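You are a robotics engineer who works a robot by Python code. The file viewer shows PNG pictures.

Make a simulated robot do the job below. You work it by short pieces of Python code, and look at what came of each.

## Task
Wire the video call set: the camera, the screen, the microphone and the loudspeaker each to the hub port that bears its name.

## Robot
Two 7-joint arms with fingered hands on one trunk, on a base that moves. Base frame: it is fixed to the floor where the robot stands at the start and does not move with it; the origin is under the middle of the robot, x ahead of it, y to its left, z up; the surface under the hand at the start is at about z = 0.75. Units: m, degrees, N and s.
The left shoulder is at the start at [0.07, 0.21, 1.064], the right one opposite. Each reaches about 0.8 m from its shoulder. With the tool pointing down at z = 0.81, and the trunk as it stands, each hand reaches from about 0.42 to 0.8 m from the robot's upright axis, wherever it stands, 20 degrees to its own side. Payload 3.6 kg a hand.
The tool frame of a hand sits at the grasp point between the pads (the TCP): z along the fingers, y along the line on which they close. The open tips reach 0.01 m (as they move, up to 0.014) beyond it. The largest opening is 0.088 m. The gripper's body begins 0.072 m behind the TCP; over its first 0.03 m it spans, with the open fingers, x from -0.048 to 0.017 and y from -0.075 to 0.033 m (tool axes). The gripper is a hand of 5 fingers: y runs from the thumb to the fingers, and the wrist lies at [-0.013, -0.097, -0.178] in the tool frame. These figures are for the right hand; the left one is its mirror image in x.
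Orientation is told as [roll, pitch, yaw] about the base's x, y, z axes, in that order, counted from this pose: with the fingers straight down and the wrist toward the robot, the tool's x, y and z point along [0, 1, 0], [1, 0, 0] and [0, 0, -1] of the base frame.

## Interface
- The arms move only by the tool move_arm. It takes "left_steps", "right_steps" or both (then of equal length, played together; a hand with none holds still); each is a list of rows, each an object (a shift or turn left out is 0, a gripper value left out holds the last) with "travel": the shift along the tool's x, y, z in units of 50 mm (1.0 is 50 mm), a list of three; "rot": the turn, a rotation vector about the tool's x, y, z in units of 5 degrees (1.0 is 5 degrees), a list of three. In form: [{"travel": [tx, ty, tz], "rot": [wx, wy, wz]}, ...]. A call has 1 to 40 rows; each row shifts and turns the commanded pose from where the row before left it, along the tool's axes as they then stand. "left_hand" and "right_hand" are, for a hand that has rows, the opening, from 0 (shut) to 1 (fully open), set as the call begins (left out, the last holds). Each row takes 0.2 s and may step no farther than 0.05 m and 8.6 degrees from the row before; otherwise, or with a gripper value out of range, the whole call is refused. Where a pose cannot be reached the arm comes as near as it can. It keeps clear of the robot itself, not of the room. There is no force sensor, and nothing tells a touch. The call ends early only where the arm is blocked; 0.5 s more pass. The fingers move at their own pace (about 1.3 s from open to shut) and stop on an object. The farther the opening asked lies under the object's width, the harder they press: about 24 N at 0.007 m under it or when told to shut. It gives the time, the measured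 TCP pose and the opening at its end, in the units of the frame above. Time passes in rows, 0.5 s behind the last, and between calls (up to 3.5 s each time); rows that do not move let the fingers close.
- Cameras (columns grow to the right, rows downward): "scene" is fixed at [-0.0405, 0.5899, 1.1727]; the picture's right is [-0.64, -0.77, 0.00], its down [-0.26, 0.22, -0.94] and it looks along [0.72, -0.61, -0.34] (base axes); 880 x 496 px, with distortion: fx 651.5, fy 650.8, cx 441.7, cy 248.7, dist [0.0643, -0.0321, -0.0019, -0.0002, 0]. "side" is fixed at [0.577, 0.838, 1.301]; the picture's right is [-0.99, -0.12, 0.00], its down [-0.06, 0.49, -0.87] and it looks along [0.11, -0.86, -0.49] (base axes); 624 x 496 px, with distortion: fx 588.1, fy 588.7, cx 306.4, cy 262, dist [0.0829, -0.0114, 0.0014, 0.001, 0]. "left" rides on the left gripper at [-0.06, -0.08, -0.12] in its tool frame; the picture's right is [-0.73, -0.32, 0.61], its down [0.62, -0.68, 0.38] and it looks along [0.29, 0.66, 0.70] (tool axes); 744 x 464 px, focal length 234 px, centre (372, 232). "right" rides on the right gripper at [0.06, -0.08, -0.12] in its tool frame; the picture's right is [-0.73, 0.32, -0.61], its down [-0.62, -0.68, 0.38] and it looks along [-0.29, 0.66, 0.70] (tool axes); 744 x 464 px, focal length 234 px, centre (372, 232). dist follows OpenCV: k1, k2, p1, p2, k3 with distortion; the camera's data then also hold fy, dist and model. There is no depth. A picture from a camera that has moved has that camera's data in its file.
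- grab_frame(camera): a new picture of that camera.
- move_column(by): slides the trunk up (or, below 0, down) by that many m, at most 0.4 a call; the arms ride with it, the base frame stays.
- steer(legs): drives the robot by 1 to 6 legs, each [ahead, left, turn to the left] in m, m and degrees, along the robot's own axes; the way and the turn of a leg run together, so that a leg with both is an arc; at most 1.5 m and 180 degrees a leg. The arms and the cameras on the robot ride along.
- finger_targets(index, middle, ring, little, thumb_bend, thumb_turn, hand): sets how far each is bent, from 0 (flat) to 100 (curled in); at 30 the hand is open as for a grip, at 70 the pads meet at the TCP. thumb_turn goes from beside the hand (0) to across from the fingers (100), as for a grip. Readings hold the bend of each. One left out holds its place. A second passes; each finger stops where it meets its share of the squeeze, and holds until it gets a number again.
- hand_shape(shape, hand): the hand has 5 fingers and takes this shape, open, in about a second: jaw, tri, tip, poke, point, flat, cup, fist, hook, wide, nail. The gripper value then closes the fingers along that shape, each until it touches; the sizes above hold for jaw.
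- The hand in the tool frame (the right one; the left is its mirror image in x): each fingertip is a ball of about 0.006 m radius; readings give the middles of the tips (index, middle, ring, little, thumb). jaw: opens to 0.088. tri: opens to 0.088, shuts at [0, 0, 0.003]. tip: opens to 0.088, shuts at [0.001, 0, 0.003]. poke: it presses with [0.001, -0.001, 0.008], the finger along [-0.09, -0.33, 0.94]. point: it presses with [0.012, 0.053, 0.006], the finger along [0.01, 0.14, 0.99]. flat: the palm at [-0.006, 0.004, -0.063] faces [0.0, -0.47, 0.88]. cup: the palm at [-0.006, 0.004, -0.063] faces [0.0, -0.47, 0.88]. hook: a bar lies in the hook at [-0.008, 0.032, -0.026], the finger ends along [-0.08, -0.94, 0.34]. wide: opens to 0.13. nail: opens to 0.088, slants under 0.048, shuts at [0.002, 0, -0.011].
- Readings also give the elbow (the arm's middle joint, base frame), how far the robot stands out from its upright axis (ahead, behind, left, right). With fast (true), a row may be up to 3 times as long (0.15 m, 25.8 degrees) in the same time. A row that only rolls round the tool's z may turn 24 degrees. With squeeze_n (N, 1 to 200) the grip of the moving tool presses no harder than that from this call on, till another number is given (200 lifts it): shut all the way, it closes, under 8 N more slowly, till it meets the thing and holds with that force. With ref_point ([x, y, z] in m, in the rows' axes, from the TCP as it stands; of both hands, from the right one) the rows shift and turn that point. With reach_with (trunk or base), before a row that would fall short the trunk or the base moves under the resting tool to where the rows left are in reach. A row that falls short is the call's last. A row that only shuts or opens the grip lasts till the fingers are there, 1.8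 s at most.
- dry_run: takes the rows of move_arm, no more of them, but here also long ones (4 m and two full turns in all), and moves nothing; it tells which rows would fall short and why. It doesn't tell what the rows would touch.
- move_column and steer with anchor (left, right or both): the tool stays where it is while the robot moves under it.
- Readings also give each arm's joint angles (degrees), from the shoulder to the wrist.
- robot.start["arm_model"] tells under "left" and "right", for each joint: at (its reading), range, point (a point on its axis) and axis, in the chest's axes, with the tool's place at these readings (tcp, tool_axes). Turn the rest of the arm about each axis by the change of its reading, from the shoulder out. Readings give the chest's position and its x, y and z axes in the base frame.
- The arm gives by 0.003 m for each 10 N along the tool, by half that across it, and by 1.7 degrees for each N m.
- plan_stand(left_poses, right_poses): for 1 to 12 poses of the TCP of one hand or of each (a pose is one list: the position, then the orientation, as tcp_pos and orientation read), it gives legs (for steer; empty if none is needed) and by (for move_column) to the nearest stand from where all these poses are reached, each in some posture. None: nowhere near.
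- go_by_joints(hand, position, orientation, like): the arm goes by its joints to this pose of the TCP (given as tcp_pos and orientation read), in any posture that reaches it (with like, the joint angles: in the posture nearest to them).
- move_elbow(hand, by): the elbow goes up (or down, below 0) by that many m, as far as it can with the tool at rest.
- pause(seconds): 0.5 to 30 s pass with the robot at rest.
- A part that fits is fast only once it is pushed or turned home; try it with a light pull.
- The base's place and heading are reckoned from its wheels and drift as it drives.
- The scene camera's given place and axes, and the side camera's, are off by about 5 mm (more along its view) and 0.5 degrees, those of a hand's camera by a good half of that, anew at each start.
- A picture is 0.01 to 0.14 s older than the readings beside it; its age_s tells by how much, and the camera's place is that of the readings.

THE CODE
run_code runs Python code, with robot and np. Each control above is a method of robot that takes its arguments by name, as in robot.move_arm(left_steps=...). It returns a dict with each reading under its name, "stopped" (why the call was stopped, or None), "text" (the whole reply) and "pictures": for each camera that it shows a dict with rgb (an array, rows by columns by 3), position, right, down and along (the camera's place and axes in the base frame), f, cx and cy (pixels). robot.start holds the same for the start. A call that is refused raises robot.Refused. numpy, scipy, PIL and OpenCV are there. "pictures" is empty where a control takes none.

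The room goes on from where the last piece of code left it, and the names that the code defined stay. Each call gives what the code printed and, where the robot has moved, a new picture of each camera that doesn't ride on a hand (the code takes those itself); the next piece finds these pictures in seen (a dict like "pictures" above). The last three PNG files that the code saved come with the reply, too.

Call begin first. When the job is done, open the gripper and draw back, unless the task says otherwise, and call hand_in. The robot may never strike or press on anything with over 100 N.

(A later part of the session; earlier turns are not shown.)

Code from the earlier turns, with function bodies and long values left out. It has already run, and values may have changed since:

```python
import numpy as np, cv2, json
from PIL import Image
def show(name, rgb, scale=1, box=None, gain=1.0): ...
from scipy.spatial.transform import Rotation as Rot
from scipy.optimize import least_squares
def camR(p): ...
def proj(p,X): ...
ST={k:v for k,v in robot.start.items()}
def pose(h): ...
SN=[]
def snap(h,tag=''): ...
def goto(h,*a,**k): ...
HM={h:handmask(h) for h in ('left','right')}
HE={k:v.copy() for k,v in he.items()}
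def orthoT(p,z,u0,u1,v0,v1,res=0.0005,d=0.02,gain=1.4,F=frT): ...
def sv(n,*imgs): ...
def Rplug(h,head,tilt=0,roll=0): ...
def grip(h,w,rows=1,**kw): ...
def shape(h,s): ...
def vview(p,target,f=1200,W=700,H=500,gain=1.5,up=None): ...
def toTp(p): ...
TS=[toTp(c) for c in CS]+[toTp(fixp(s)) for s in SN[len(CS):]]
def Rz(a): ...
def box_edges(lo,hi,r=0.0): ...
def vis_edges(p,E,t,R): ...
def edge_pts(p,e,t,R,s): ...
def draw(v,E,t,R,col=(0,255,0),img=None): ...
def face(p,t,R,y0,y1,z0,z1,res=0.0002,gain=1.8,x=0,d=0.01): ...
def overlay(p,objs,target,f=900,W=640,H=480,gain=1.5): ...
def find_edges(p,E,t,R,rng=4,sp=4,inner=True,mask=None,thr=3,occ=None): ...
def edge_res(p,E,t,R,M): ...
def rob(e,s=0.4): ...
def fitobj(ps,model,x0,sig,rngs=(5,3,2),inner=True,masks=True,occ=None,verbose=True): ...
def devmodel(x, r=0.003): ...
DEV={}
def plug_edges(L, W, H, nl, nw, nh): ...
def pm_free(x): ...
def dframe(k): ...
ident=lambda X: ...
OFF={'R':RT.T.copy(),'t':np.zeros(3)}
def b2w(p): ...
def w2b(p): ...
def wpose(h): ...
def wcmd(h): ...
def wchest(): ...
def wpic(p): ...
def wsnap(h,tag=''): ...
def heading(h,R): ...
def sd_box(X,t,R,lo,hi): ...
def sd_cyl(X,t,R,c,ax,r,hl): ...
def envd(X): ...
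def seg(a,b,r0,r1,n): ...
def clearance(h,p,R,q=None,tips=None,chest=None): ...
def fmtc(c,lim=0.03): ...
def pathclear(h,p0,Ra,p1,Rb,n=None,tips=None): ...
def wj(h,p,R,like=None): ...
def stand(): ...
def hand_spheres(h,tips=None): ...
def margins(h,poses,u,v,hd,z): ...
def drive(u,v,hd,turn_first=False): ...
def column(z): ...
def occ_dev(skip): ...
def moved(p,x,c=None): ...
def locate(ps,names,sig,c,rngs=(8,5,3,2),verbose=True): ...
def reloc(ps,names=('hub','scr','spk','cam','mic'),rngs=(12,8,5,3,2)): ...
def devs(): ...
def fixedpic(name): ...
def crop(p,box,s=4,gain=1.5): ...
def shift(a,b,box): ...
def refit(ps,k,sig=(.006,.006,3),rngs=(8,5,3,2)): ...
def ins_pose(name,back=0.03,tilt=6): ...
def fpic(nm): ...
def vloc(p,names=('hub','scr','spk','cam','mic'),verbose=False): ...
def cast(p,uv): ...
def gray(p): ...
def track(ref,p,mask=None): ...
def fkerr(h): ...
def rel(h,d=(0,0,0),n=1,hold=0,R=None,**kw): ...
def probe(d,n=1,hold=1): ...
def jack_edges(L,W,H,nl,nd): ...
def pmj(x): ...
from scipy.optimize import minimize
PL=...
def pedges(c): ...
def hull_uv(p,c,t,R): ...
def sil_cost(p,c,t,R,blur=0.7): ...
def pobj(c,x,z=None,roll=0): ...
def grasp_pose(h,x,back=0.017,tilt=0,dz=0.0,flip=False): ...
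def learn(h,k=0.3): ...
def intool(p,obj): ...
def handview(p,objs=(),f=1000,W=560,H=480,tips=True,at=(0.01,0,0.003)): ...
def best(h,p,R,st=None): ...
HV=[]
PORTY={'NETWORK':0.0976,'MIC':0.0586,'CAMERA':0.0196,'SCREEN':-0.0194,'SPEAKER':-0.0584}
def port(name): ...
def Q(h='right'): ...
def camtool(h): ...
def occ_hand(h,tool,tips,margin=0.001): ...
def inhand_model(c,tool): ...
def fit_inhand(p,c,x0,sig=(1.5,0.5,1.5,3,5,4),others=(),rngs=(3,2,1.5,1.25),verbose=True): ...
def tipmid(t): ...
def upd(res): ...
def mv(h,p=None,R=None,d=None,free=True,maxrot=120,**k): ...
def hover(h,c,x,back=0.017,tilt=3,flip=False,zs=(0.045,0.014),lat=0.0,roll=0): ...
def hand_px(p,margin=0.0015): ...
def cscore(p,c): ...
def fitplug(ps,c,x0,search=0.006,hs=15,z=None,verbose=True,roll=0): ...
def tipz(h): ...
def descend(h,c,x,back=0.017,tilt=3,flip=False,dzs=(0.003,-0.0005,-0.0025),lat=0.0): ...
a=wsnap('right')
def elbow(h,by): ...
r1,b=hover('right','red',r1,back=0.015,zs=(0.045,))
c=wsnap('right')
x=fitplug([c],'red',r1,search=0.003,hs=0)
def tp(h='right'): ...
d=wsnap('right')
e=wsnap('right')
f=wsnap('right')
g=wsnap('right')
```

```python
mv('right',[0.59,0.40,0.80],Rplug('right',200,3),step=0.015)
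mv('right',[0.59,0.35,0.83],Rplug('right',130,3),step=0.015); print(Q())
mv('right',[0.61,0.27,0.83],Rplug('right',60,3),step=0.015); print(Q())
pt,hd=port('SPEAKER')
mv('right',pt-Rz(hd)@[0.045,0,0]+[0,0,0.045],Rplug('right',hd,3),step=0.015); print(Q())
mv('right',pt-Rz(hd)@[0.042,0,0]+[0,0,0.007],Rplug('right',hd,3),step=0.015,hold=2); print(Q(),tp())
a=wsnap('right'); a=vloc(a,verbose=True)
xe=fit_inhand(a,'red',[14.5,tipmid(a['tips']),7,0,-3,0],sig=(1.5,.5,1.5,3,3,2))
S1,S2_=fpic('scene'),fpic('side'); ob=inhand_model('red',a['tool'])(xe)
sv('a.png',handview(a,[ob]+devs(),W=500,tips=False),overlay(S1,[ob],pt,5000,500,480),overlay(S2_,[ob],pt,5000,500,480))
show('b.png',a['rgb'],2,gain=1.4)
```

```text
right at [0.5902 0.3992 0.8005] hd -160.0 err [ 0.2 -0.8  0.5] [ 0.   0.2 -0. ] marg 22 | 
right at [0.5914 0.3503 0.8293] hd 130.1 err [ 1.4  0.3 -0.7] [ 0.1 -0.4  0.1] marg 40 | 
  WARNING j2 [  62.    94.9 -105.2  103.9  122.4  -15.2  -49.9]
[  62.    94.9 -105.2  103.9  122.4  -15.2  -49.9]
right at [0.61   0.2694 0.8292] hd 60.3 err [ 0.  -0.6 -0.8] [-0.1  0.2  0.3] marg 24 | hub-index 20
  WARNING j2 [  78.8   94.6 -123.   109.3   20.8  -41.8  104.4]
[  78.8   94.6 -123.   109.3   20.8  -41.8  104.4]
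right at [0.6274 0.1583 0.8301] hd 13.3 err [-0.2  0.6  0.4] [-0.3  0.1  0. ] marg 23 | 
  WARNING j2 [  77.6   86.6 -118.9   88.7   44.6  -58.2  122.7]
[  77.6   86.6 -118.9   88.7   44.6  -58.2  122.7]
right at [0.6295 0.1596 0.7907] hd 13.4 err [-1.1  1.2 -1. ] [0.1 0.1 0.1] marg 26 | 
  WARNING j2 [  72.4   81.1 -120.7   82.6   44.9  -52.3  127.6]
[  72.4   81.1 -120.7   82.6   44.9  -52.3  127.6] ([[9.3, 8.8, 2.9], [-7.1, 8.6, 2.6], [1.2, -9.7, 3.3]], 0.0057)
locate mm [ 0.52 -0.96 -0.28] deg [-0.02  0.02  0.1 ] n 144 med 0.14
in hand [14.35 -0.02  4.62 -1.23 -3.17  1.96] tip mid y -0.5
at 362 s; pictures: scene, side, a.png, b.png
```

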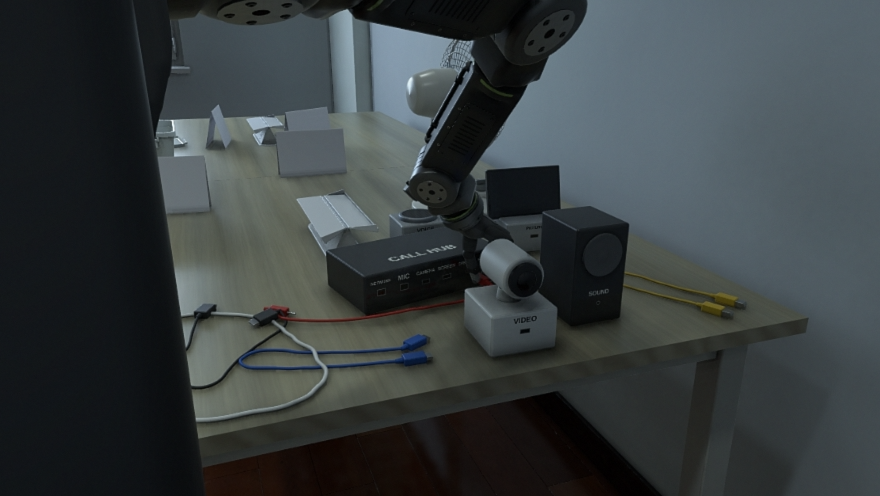

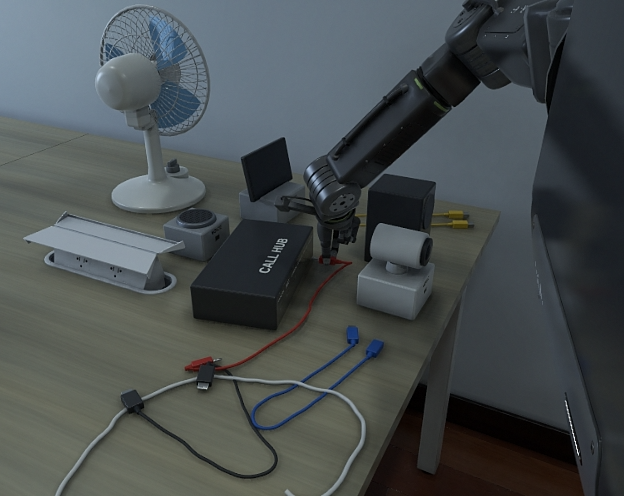

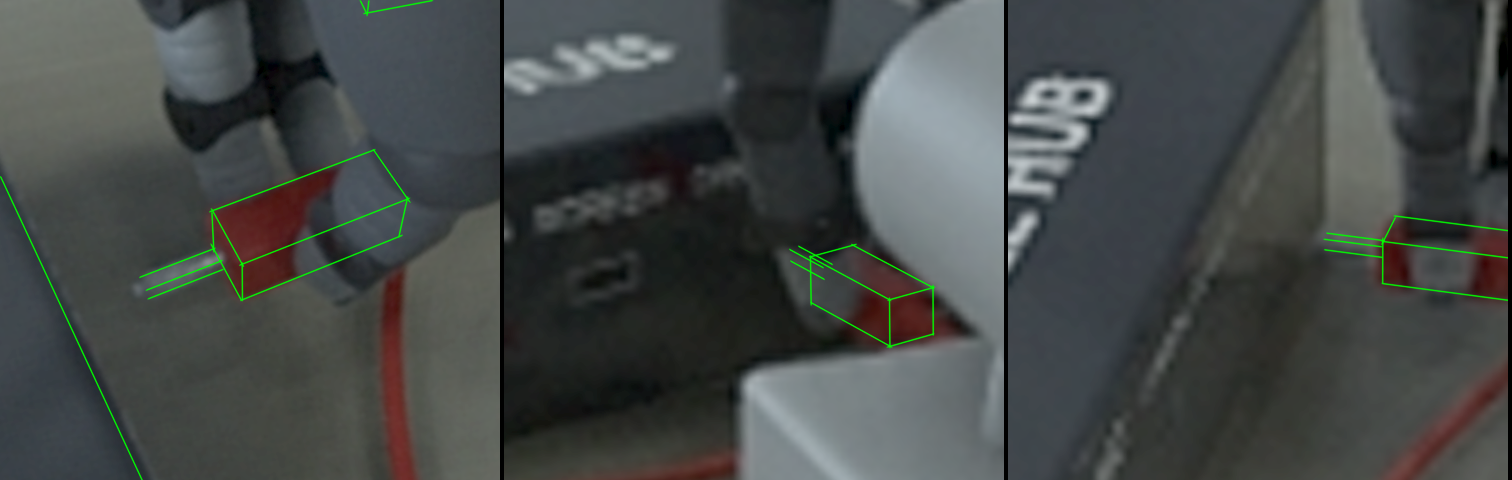

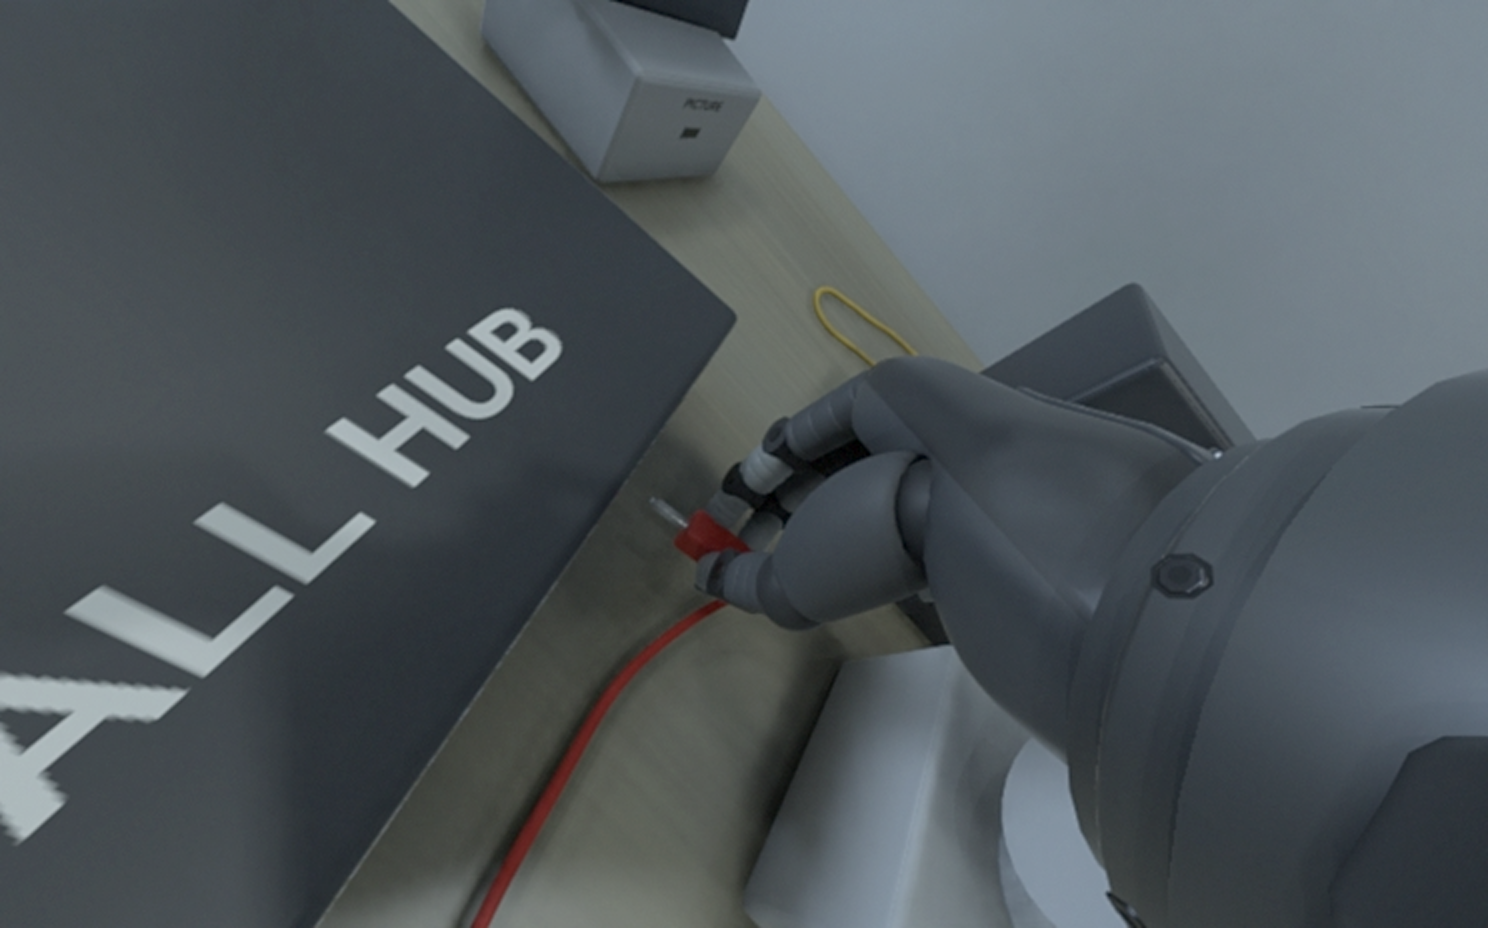

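```python
PL['red']['nl']=0.014
def fpic_on(nm,dev):
    p=fpic(nm); x=locate([p],[dev],[.001]*3+[1e-4]*3,p['position'],rngs=(2,1.5),verbose=False); return moved(p,x)
def occ_for(p):
    f=occ_hand(p['cam'],p['tool'],p['tips'],0.0005); g=occ_dev(None)
    return lambda q,X: f(q,X) or g(q,X)
def fit_inhand(p,c,x0,sig=(1.5,0.5,1.5,3,3,3),others=(),rngs=(2.5,1.5,1.25),verbose=True):
    x=fitobj([p]+list(others),inhand_model(c,p['tool']),np.array(x0,float),sig,rngs=rngs,masks=False,occ=occ_for(p),verbose=False)
    if verbose: print('in hand',x.round(2),'tip mid y',tipmid(p['tips']))
    return x
def port_err(tool,c,xh,name):
    _,t,Rp=inhand_model(c,tool)(xh);pt,hd=port(name);Rh=Rz(hd)
    tip=t+Rp@[PL[c]['nl'],0,0]
    return Rh.T@(tip-pt)*1000, np.degrees(Rot.from_matrix(Rh.T@Rp).as_rotvec())
S2_=fpic_on('side','hub')
for oth in ((),(S2_,)):
    xh=fit_inhand(a,'red',[14.5,-0.3,5,0,-3,0],others=oth); print(port_err(a['tool'],'red',xh,'SPEAKER'))
ob=inhand_model('red',a['tool'])(xh)
def pair(p,ob,at,f,W=380,H=330,gain=2.0):
    v=vview(p,at,f,W,H,gain); i0=v['rgb'].copy(); draw(v,*ob); return np.vstack([i0,v['rgb']])
sv('a.png',pair(a,ob,ob[1],1800,600),pair(S2_,ob,ob[1]-[0.008,0,0],9000,600))
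```

```text
in hand [14.69 -0.04  4.69 -1.39 -3.73  2.04] tip mid y -0.5
(array([-13.5992,   0.0497,   1.5654]), array([-1.1923,  0.8739, -1.7937]))
in hand [15.07 -0.19  4.5  -0.66 -2.46  1.06] tip mid y -0.5
(array([-13.2167,   0.44  ,   2.0781]), array([-0.5324, -0.4106, -0.8276]))
at 362 s; pictures: a.png
```

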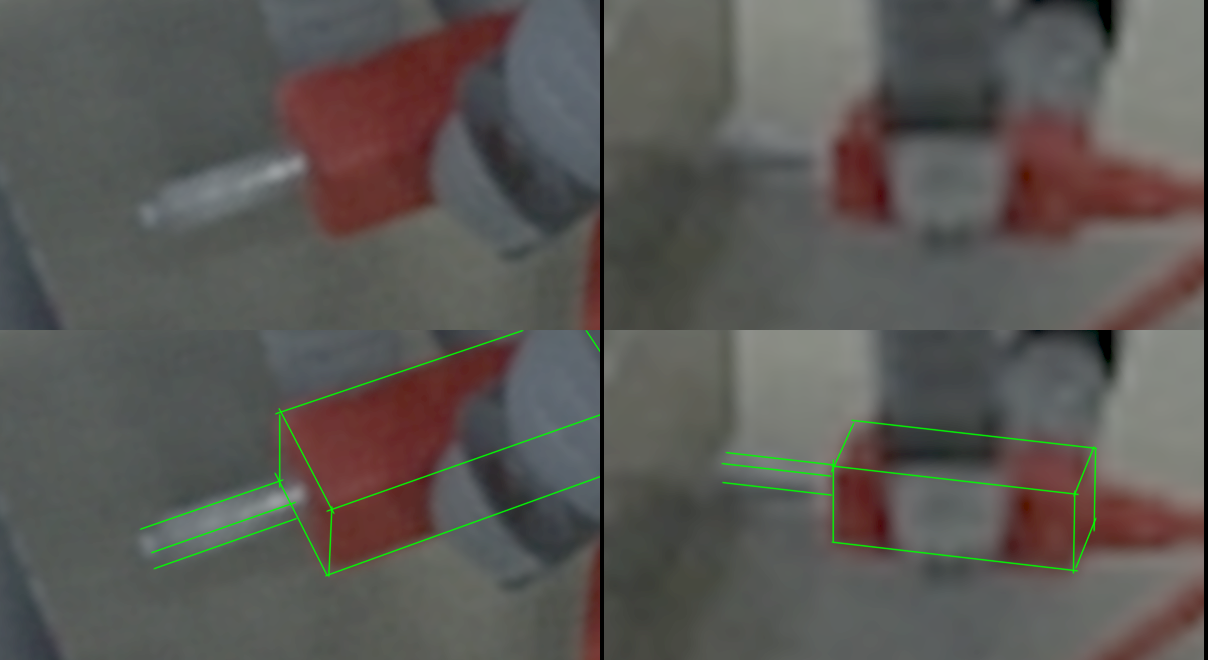

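```python
class Ins:
    def __init__(s,name,c,xh,h='right'):
        s.name,s.c,s.xh,s.h=name,c,np.array(xh,float),h; s.B=[]; s.dev='hub' if name in PORTY else name; s.trim=np.zeros(3)
    def look(s,free=True,verbose=True):
        p=wsnap(s.h); SN.pop(); x=locate([p],[s.dev],[.0015]*3+[.0015]*3,p['tool'][0],rngs=(4,2,1.5),verbose=False)
        q=moved(p,x,p['tool'][0]); q['tool']=(p['tool'][0]+x[:3],Rot.from_rotvec(x[3:]).as_matrix()@p['tool'][1]); q['read']=p['tool']; s.p=q
        Rh=Rz(port(s.name)[1]); b=q['tool'][0]-p['cmd'][0]
        if free: s.B.append(np.r_[b,Rot.from_matrix(q['tool'][1]@p['cmd'][1].T).as_rotvec()])
        s.e,s.r=port_err(q['tool'],s.c,s.xh,s.name); s.lag=Rh.T@(b-s.bias()[:3])*1000
        if verbose: print('tip',s.e.round(2),'ang',s.r.round(1),'lag',s.lag.round(1),'vis-read',(Rh.T@x[:3]*1000).round(1),'tips',tp(s.h)[0])
        return q
    def bias(s): return np.mean(s.B[-6:],0) if s.B else np.zeros(6)
    def target(s,e,ang=(0,0,0)):
        pt,hd=port(s.name);Rh=Rz(hd);Rp=Rh@Rot.from_rotvec(np.radians(ang)).as_matrix()
        _,t,Rt=inhand_model(s.c,(np.zeros(3),np.eye(3)))(s.xh); R=Rp@Rt.T
        p=pt+Rh@((np.array(e)+s.trim)*1e-3)-R@(t+Rt@[PL[s.c]['nl'],0,0]); b=s.bias()
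        return p-b[:3],Rot.from_rotvec(-b[3:]).as_matrix()@R
    def go(s,e,ang=(0,0,0),n=None,free=True,hold=2,verbose=True):
        p,R=s.target(e,ang);p0,Ra=wcmd(s.h);L=np.linalg.norm(p-p0); assert L<0.04 and np.degrees(Rot.from_matrix(Ra.T@R).magnitude())<15
        goto(s.h,w2b(p),OFF['R'].T@R,n=n or int(max(1,np.ceil(L/0.003))),hold=hold,check=False,quiet=True); return s.look(free,verbose)
    def ob(s): return inhand_model(s.c,s.p['tool'])(s.xh)
    def clear(s): print(fmtc(clearance(s.h,*s.p['tool'],Q(s.h)),0.02))
I=Ins('SPEAKER','red',[15.0,-0.1,4.9,-0.7,-2.8,1.3]); I.look()
for x in (-10,-8,-6,-4.5,-3.5): I.go([x,0,0])
I.clear(); S2_=fpic_on('side','hub')
sv('a.png',pair(I.p,I.ob(),I.ob()[1],1800,600),pair(S2_,I.ob(),I.ob()[1]-[0.0,0,0],7000,600))
```

```text
tip [-13.56   1.17   2.07] ang [-0.5 -0.1 -1.2] lag [0. 0. 0.] vis-read [-0.  -0.1  0.2] tips [[9.3, 8.8, 2.9], [-7.1, 8.6, 2.6], [1.2, -9.7, 3.3]]
tip [-9.12 -1.15  0.13] ang [ 0.1 -0.4 -0.2] lag [ 0.4 -0.5 -0. ] vis-read [-0.   0.1 -0.1] tips [[8.9, 10.3, 3.7], [-7.4, 10.7, 2.8], [-0.1, -9.3, 3.5]]
tip [-8.8  -2.63  0.81] ang [-0.2 -0.1 -0.1] lag [-0.5 -1.7  0.5] vis-read [-0.  -0.2  0.3] tips [[8.9, 10.3, 3.7], [-7.4, 10.7, 2.8], [-0.1, -9.3, 3.5]]
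tip [-6.09 -0.58  0.87] ang [-0.1 -0.1 -0.1] lag [-0.1 -0.4  0.6] vis-read [-0.   0.1 -0.1] tips [[8.9, 10.3, 3.7], [-7.4, 10.7, 2.8], [-0.1, -9.3, 3.5]]
tip [-4.74 -0.18  1.18] ang [-0.1 -0.1 -0.2] lag [-0.2 -0.1  0.9] vis-read [-0.  0. -0.] tips [[7.4, 9.1, 3.4], [-7.1, 9.3, 4.1], [-0.8, -10.3, 2.6]]
tip [-2.36 -0.75  0.77] ang [-0.1 -0.1 -0.2] lag [ 0.9 -0.5  0.6] vis-read [-0.  -0.1  0.1] tips [[7.4, 9.1, 3.4], [-7.1, 9.3, 4.1], [-0.8, -10.3, 2.6]]
hub-index 17
at 366 s; pictures: scene, side, a.png
```

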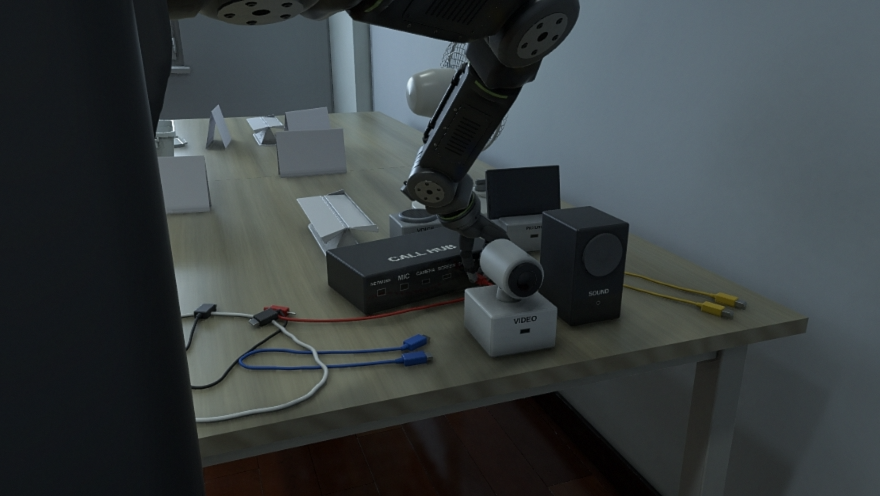

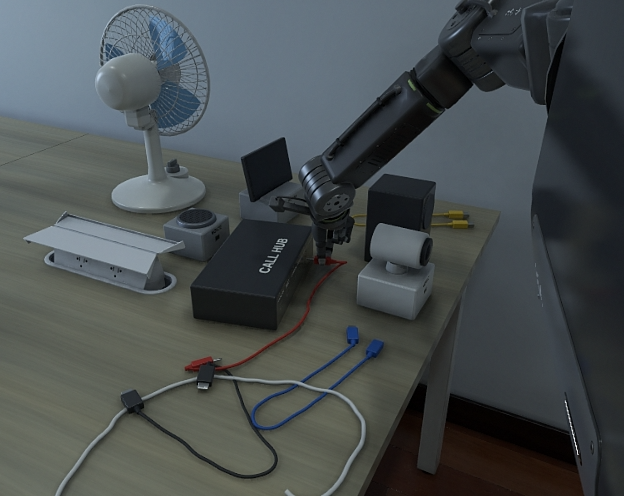

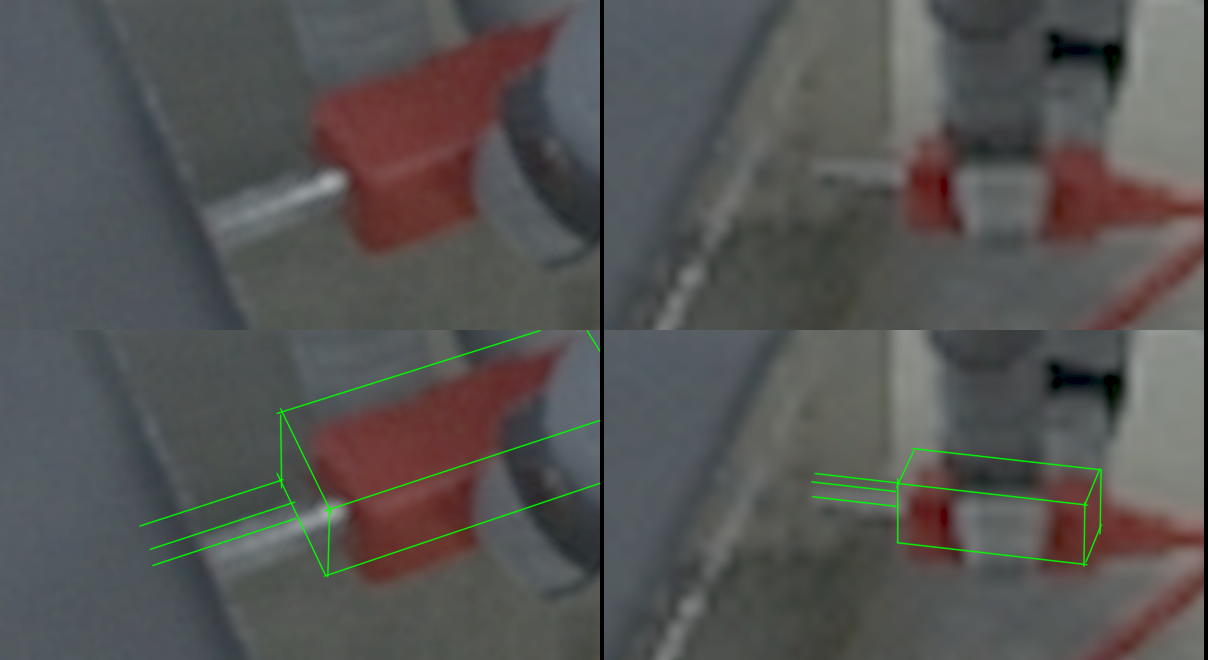

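```python
rel('right',Rz(13.2)@[-0.008,0,0],n=3,hold=2)
def split(E,mx=0.03):
    out=[]
    for a_,b_,n1,n2,r in E:
        n=int(np.ceil(np.linalg.norm(b_-a_)/mx))
        out+=[(a_+(b_-a_)*i/n,a_+(b_-a_)*(i+1)/n,n1,n2,r) for i in range(n)]
    return out
def top_img(p,res=0.0002):
    xs=np.arange(0.075,0.01,-res);ys=np.arange(0.08,-0.08,-res);X,Y=np.meshgrid(xs,ys,indexing='ij');t,R=dframe('hub')
    uv=proj(p,np.c_[X.ravel(),Y.ravel(),np.full(X.size,DEV['hub'][5])]@R.T+t).astype(np.float32)
    return cv2.remap(p['rgb'],uv[:,0].reshape(X.shape),uv[:,1].reshape(X.shape),cv2.INTER_CUBIC)
Image.fromarray(np.vstack([np.hstack([top_img(HV[0]),top_img(HV[3])]),np.hstack([top_img(HV[4]),top_img(a)]),np.hstack([top_img(TS[5]),top_img(TS[10])])])).save('a.png')
```

```text
at 368 s; pictures: scene, side, a.png
```

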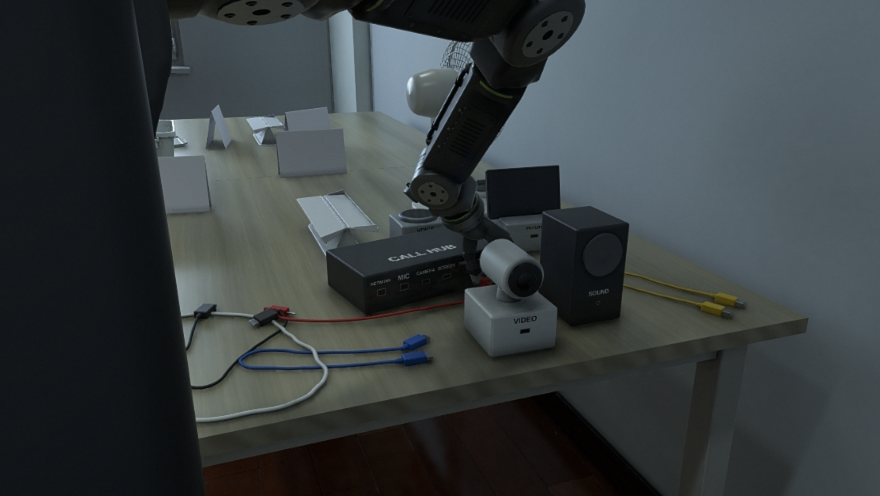

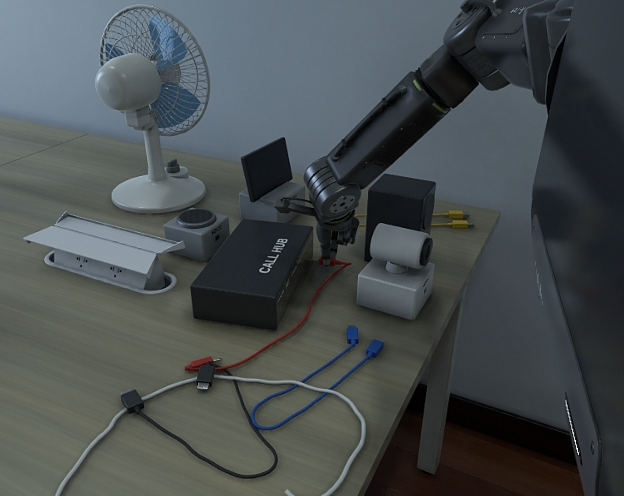

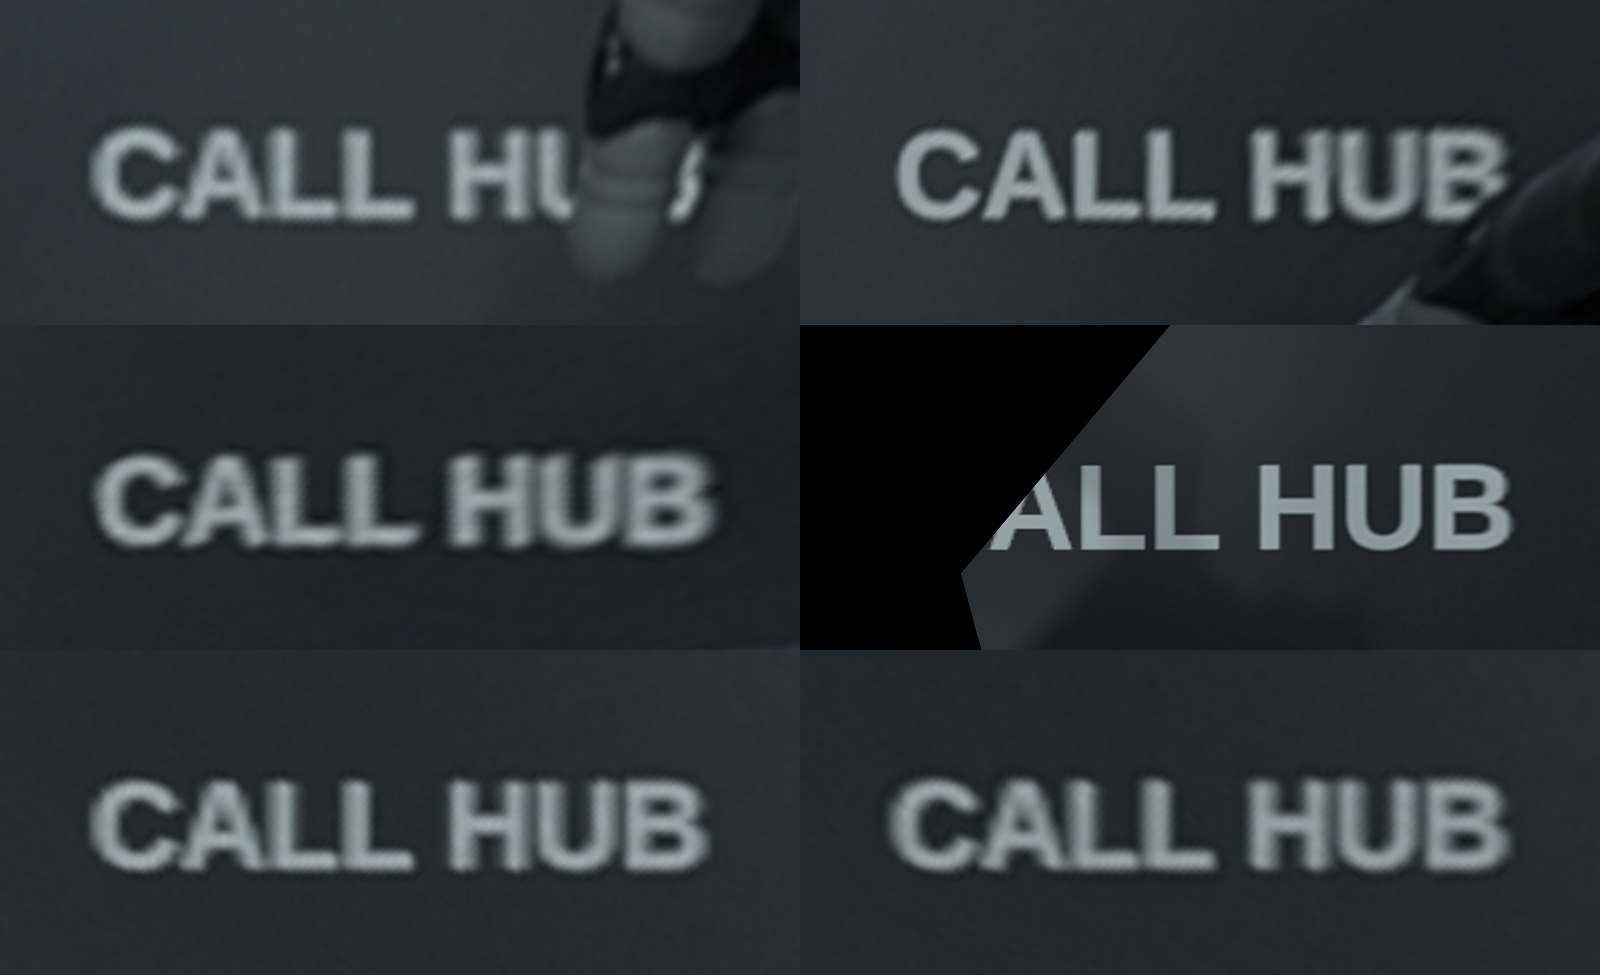

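```python
def g32(im): return (cv2.cvtColor(im,cv2.COLOR_RGB2GRAY).astype(np.float32)/255)**2.2
TT=np.mean([g32(top_img(p))/np.percentile(g32(top_img(p))[120:230,80:560],95) for p in (TS[5],TS[10],TS[9],HV[4])],0).astype(np.float32)
LET=[(85,190),(172,272),(258,345),(330,425),(435,540),(520,630),(612,722)]
def text_pts(p):
    G=g32(top_img(p));valid=top_img(dict(p,rgb=np.repeat((HM.get(p['cam'],np.full(p['rgb'].shape[:2],255,np.uint8)))[...,None],3,2)))[...,0]>250
    d=np.linalg.norm(p['position']-np.r_[DEV['hub'][:2],0.816]);G=cv2.GaussianBlur(G,(0,0),max(1,5-d*18));Tb=cv2.GaussianBlur(TT,(0,0),1.5);t,R=dframe('hub');out=[]
    for x0,x1 in LET:
        if not valid[105:245,x0-8:x1+8].all(): continue
        m=cv2.matchTemplate(G[85:265,x0-25:x1+25],Tb[110:240,x0:x1],cv2.TM_CCOEFF_NORMED);_,cc,_,(i,j)=cv2.minMaxLoc(m)
        if cc<0.9 or min(i,j)<1 or i>=m.shape[1]-1 or j>=m.shape[0]-1: continue
        di=i-25+0.5*(m[j,i-1]-m[j,i+1])/(m[j,i-1]-2*m[j,i]+m[j,i+1]);dj=j-25+0.5*(m[j-1,i]-m[j+1,i])/(m[j-1,i]-2*m[j,i]+m[j+1,i])
        W=lambda u,v:R@[0.075-v*0.0002,0.08-u*0.0002,DEV['hub'][5]]+t
        u,v=(x0+x1)/2,175; out.append((W(u,v),proj(p,W(u+di,v+dj)),np.linalg.norm(W(u,v)-p['position'])/p['f']))
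    return out
def locate(ps,names,sig,c,rngs=(8,5,3,2),verbose=True):
    sig=np.array(sig,float);x=np.zeros(6);O={k:(split(devmodel(DEV[k])[0],0.035),)+devmodel(DEV[k])[1:] for k in names}
    for p in ps: find_edges(p,[],np.zeros(3),np.eye(3))
    for rng in rngs:
        Ms=[(p,k,find_edges(moved(p,x,c),*O[k],rng=rng,sp=8,mask=HM.get(p.get('cam')),occ=occ_dev(k))) for p in ps for k in names]
        Tx=[(p,text_pts(moved(p,x,c))) for p in ps if 'hub' in names and p['cam'] in HM]; Tx=[a for a in Tx if a[1]]
        f0=lambda x:np.concatenate([edge_res(moved(p,x,c),*O[k],M) for p,k,M in Ms])
        f1=lambda x:np.concatenate([np.zeros(0)]+[((np.atleast_2d(proj(moved(p,x,c),[a[0] for a in T]))-[a[1] for a in T])*np.array([a[2] for a in T])[:,None]).ravel()*1e3 for p,T in Tx])
        x=least_squares(lambda z:np.r_[rob(f0(z*sig),max(0.5,0.25*rng))*0.4,rob(f1(z*sig),0.12*rng/1.5),z],x/sig).x*sig
    e=f0(x)
    if verbose: print('locate mm',(x[:3]*1000).round(2),'deg',np.degrees(x[3:]).round(2),'n',len(e),'med',np.median(abs(e)).round(2),'text',f1(x).round(2))
    return x
HV=[vloc(p,verbose=True) for p in HV]
q=vloc(a,verbose=True); q=vloc(a,('hub',),verbose=True)
```

```text
locate mm [-0.04 -0.18 -0.21] deg [ 0.01 -0.01  0.02] n 187 med 0.22 text [-0.08  0.1   0.05  0.06 -0.05 -0.    0.04 -0.01  0.06 -0.03]
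locate mm [ 0.29 -0.3  -0.37] deg [ 0.03 -0.03 -0.03] n 128 med 0.18 text [-0.06  0.04  0.07  0.07 -0.02 -0.02  0.05 -0.  ]
locate mm [ 0.25 -0.15 -1.05] deg [0.06 0.02 0.02] n 107 med 0.4 text [-0.07  0.01  0.04 -0.  ]
locate mm [ 0.08  0.15 -0.21] deg [-0.04 -0.02 -0.  ] n 208 med 0.2 text [-0.02  0.02  0.04 -0.01 -0.06 -0.01 -0.01 -0.02]
locate mm [ 0.16  0.35 -0.28] deg [-0.07  0.   -0.03] n 207 med 0.26 text [-0.05  0.03 -0.01 -0.01 -0.04 -0.01 -0.    0.03  0.01 -0.02  0.02 -0.  ]
locate mm [0.61 1.95 0.77] deg [ 0.01 -0.08 -0.03] n 163 med 0.28 text [ 0.07 -0.28 -0.06 -0.05 -0.19  0.05 -0.21  0.09]
locate mm [0.61 1.92 0.85] deg [-0.04 -0.03 -0.02] n 73 med 0.27 text [ 0.07 -0.29 -0.04 -0.06 -0.17  0.05 -0.19  0.1 ]
at 368 s; pictures: none, as the robot has not moved
```

```python
def track_inhand(p,c,x0,others=(),sig=(1.0,0.4,1.0,2,2.5,2.5),ymid=None):
    x=np.array(x0,float);m=inhand_model(c,p['tool'])
    if ymid is not None: x[1]=ymid
    def ap(y): z=x.copy();z[0]+=y[0];z[2]+=y[1];return z
    p.pop('hm',None);p.pop('cso'+c,None)
    if c!='black':
        f=lambda y:sil_cost(p,c,*m(ap(y))[1:])+0.3*(y@y)
        y=minimize(f,np.zeros(2),method='Nelder-Mead',options=dict(initial_simplex=[[0,0],[1.5,0],[0,1.5]],xatol=0.03,fatol=0.05)).x; x=ap(y)
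    return fit_inhand(p,c,x,sig,others,verbose=False)
_look=Ins.look
def look(s,free=True,verbose=True,side=True):
    q=_look(s,free,False); s.side=fpic_on('side',s.dev) if side else None
    s.xh=track_inhand(q,s.c,s.xh,others=[s.side] if side else [],ymid=0.5*s.xh[1]+0.5*tipmid(q['tips']))
    s.e,s.r=port_err(q['tool'],s.c,s.xh,s.name); s.hist=getattr(s,'hist',[])+[(q,s.xh.copy(),s.side)]
    if verbose: print('tip',s.e.round(1),'ang',s.r.round(1),'lag',s.lag.round(1),'inhand',s.xh.round(1),'tips',tp(s.h)[0])
    return q
Ins.look=look
def film(s,n=4,W=380,H=330,f=1300,side=True):
    ims=[]
    for q,xh,sd_ in s.hist[-n:]:
        ob=inhand_model(s.c,q['tool'])(xh); v=vview(q,q['tool'][0]+q['tool'][1]@[0.014,0,0.005],f,W,H,2.0); raw=v['rgb'].copy(); draw(v,*ob); col=[cv2.addWeighted(raw,0.45,v['rgb'],0.55,0)]
        if side and sd_ is not None:
            v=vview(sd_,ob[1]-ob[2]@[0.008,0,0],5500,W,220,2.0);raw=v['rgb'].copy();draw(v,*ob);col.append(cv2.addWeighted(raw,0.45,v['rgb'],0.55,0))
        ims.append(np.vstack(col))
    return ims
I=Ins('SPEAKER','red',[13,-0.3,6.5,-0.7,-2.8,1.3]); I.look()
for x in (-11,-9,-11): I.go([x,0,0])
sv('a.png',*film(I))
```

```text
tip [-11.9  -0.9  -4.7] ang [ 1.4  5.2 -3.2] lag [0. 0. 0.] inhand [13.4 -0.6  9.7  0.6 -8.1  4.4] tips [[7.4, 9.1, 3.4], [-7.1, 9.3, 4.1], [-0.4, -10.0, 2.3]]
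tip [-10.    0.    0.4] ang [ 1.2  1.3 -2. ] lag [ 0.4  0.5 -0.7] inhand [13.8  0.   7.6  1.4 -9.4  6.5] tips [[7.4, 9.1, 3.4], [-7.1, 9.3, 4.1], [-0.4, -10.0, 2.3]]
tip [-8.8 -0.  -0.2] ang [ 0.7  0.5 -1.3] lag [ 0.5  0.3 -0.5] inhand [13.3  0.1  6.8  1.4 -9.6  7.7] tips [[7.4, 9.1, 3.4], [-7.1, 9.3, 4.1], [-0.4, -10.0, 2.3]]
tip [-9.9  0.7  0.9] ang [ 0.3  0.6 -0.8] lag [-0.7  0.6  0.1] inhand [ 15.5   0.3   6.1   1.6 -10.    8.3] tips [[8.2, 9.5, 3.7], [-7.1, 9.3, 4.1], [-0.4, -10.0, 2.3]]
at 371 s; pictures: scene, side, a.png
```

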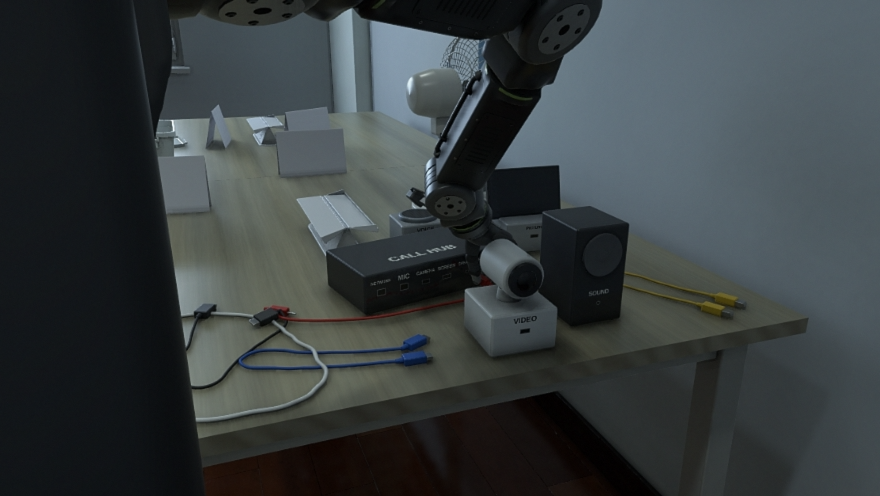

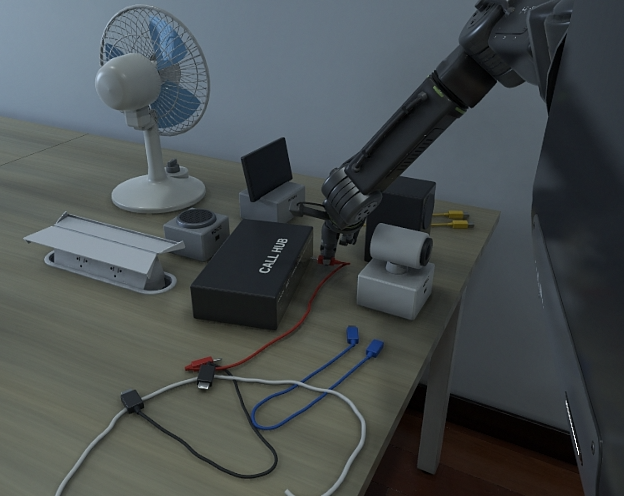

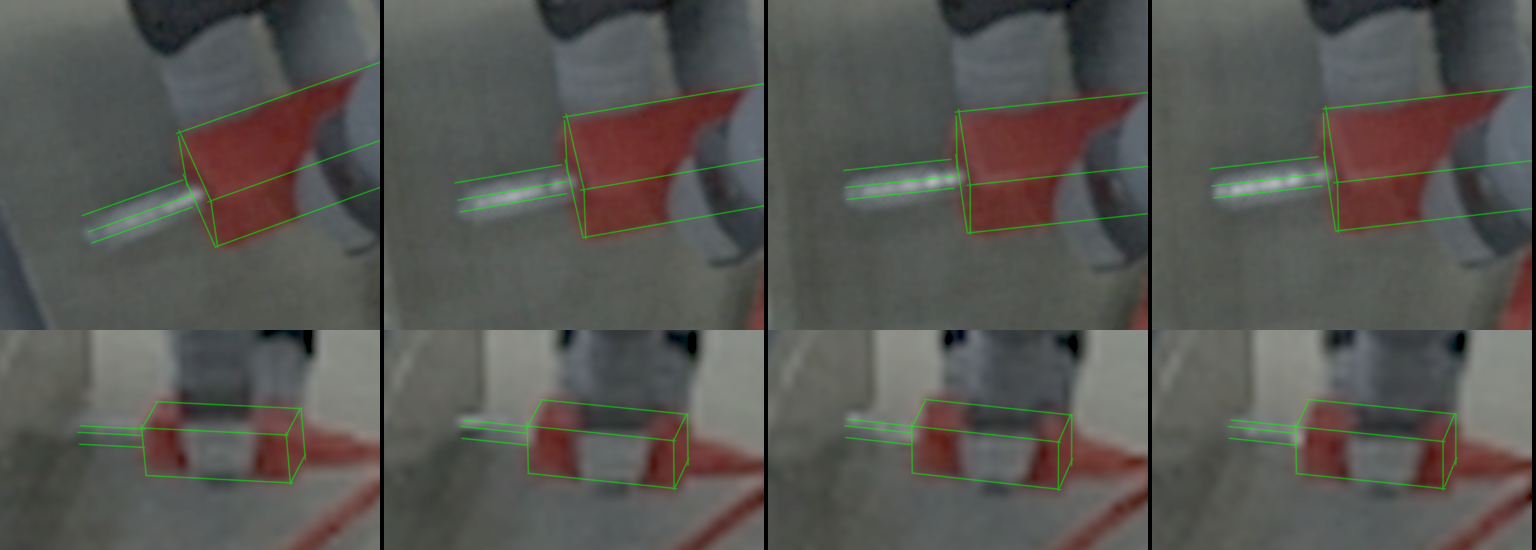

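```python
def rawcrop(p,box=(318,232,392,304),s=7):
    im=crop(p,box,s,1.8).copy()
    for k in range(0,im.shape[1],70): im[:,k]=(im[:,k]*0.6+np.array([100,100,0])).astype(np.uint8)
    for k in range(0,im.shape[0],70): im[k]=(im[k]*0.6+np.array([100,100,0])).astype(np.uint8)
    return im
ims=[rawcrop(q) for q in [g,a]+[h[0] for h in I.hist]]
Image.fromarray(np.vstack([np.hstack(ims[:3]),np.hstack(ims[3:])])).save('a.png')
```

```text
at 371 s; pictures: a.png
```

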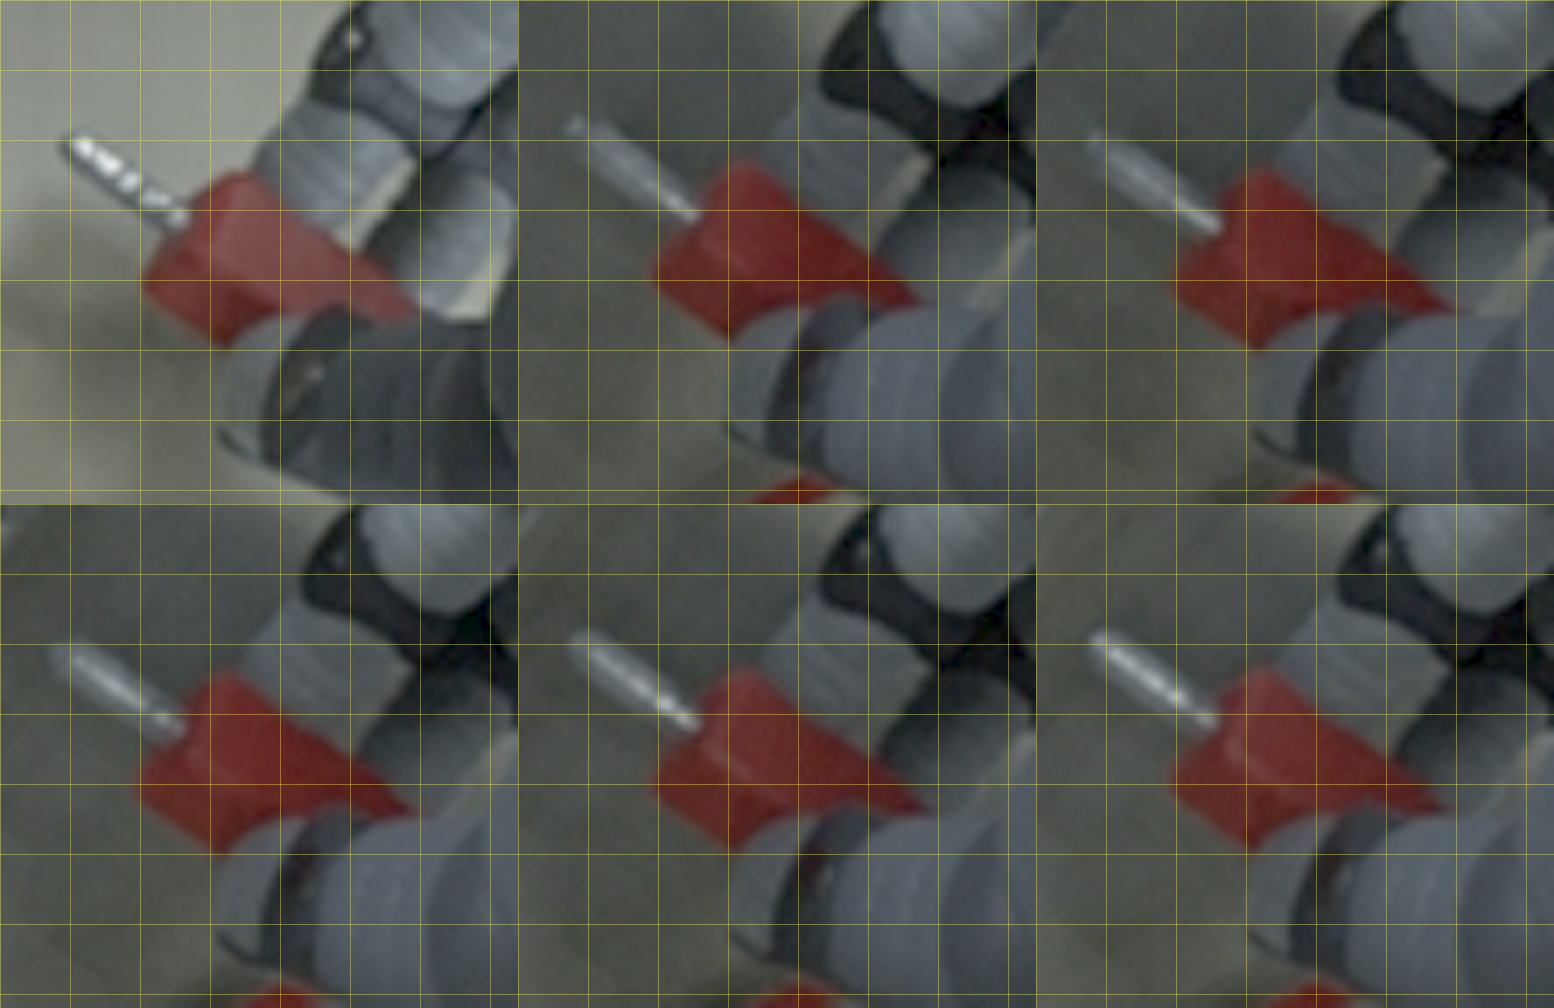

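```python
for h in ('right','left'):
    Dm=np.array([np.r_[s[h+'_pose'][1].T@(s['position']-s[h+'_pose'][0])*1000,np.degrees(Rot.from_matrix(s[h+'_pose'][1].T@camR(s).T).as_rotvec())] for s in SN if s['cam']==h])
    print(h,len(Dm),np.median(Dm,0),Dm.std(0))
    if h=='right': print((Dm[-14:]-np.median(Dm,0)).round(1))
```

```text
right 74 [  59.2956  -79.7125 -120.0597  -39.3682   45.6263  136.1153] [0.9063 0.8951 0.8142 0.1003 0.1033 0.1015]
[[ 0.1  0.3 -0.3  0.2 -0.1 -0.2]
 [ 0.3 -0.1 -0.1 -0.1  0.1 -0.2]
 [ 1.9  1.6 -0.3  0.1 -0.1  0.1]
 [ 1.8  1.4 -0.2  0.2 -0.1  0.1]
 [-0.   1.1  0.2  0.1  0.1 -0.1]
 [ 0.6  0.4 -0.3  0.  -0.1  0.1]
 [-0.1  0.3  0.1  0.1  0.1 -0. ]
 [-1.  -0.7  0.4  0.1 -0.  -0. ]
 [-0.1  1.   0.4  0.   0.  -0.1]
 [-0.2  1.1  0.4  0.1  0.  -0.1]
 [-0.4 -0.4 -0.1 -0.  -0.   0.1]
 [-0.4 -0.5  0.  -0.1  0.1  0.1]
 [-0.4 -0.5  0.  -0.1  0.1  0.1]
 [-0.1  0.8 -1.7  0.1 -0.1  0.2]]
left 16 [ -60.5407  -79.4869 -120.5663  -39.3986  -45.6039 -136.1097] [0.8723 0.8928 0.8728 0.1174 0.1031 0.0949]
at 371 s; pictures: none, as the robot has not moved
```

```python
MOUNT={}
for h in ('right','left'):
    rv=np.mean([Rot.from_matrix(s[h+'_pose'][1].T@camR(s).T).as_rotvec() for s in SN if s['cam']==h],0)
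    MOUNT[h]=(np.array([0.06 if h=='right' else -0.06,-0.08,-0.12]),Rot.from_rotvec(rv).as_matrix())
def cam_in_tool(h):
    t,R=MOUNT[h];return t+R@HE[h][:3],R@Rot.from_rotvec(HE[h][3:]).as_matrix()
def wsnap(h,tag=''):
    s=snap(h,tag);t,R=MOUNT[h];U,_,Vt=np.linalg.svd(camR(s).T);R1=U@Vt@R.T;p2,R2=pose(h)
    Rm=Rot.from_matrix([R1,R2]).mean().as_matrix();pm=(s['position']-Rm@t+p2)/2
    q=dict(s);q['tool']=(b2w(pm),OFF['R']@Rm);q['cmd']=wcmd(h);q['tips']=np.array(ST[h+'_fingertips'])
    tc,Rc=cam_in_tool(h);q['position']=q['tool'][0]+q['tool'][1]@tc;q['right'],q['down'],q['along']=(q['tool'][1]@Rc).T
    return q
def retool(q):
    tc,Rc=cam_in_tool(q['cam']);q=dict(q);R=camR(q).T@Rc.T;q['tool']=(q['position']-R@tc,R)
    for k in list(q):
        if k=='hm' or k.startswith('cso'): q.pop(k)
    return q
for q,_,sd_ in I.hist:
    q=retool(q)
    print(track_inhand(q,'red',[15,-0.2,5.5,0,-3,-1],sig=(1,0.2,1,1,2,0.5)).round(1),track_inhand(q,'red',[15,-0.2,5.5,0,-3,-1],others=[sd_],sig=(1,1,1,1,2,2)).round(1))
for q in (d,e,f,g):
    q=retool(q);x=track_inhand(q,'red',[15,-0.2,5.5,0,-3,-1],sig=(1,0.2,1,1,2,0.5));print(x.round(1),inhand_model('red',q['tool'])(x)[1])
```

```text
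[14.3 -0.3  8.1  0.1 -5.1 -0.9] [14.3 -0.6  7.7  0.5 -4.9 -1.3]
[14.2 -0.3  8.1 -0.  -4.  -0.9] [14.4 -0.7  7.3  0.  -5.  -0.6]
[14.7 -0.3  7.7  0.2 -3.1 -0.7] [14.6 -0.2  7.7  0.3 -4.5  0.3]
[14.7 -0.3  7.9  0.4 -4.2 -0.9] [14.7 -0.4  7.7  0.4 -5.1 -0.6]
[13.8 -0.3  8.1  0.4 -5.2 -1.1] [0.5836 0.3891 0.7554]
[14.2 -0.2  8.4  0.4 -4.3 -1.2] [0.5842 0.388  0.7697]
[14.2 -0.2  8.4  0.4 -4.5 -1.2] [0.5843 0.3881 0.7699]
[14.1 -0.2  7.3  0.4 -3.6 -1. ] [0.5843 0.3883 0.7709]
at 371 s; pictures: none, as the robot has not moved
```

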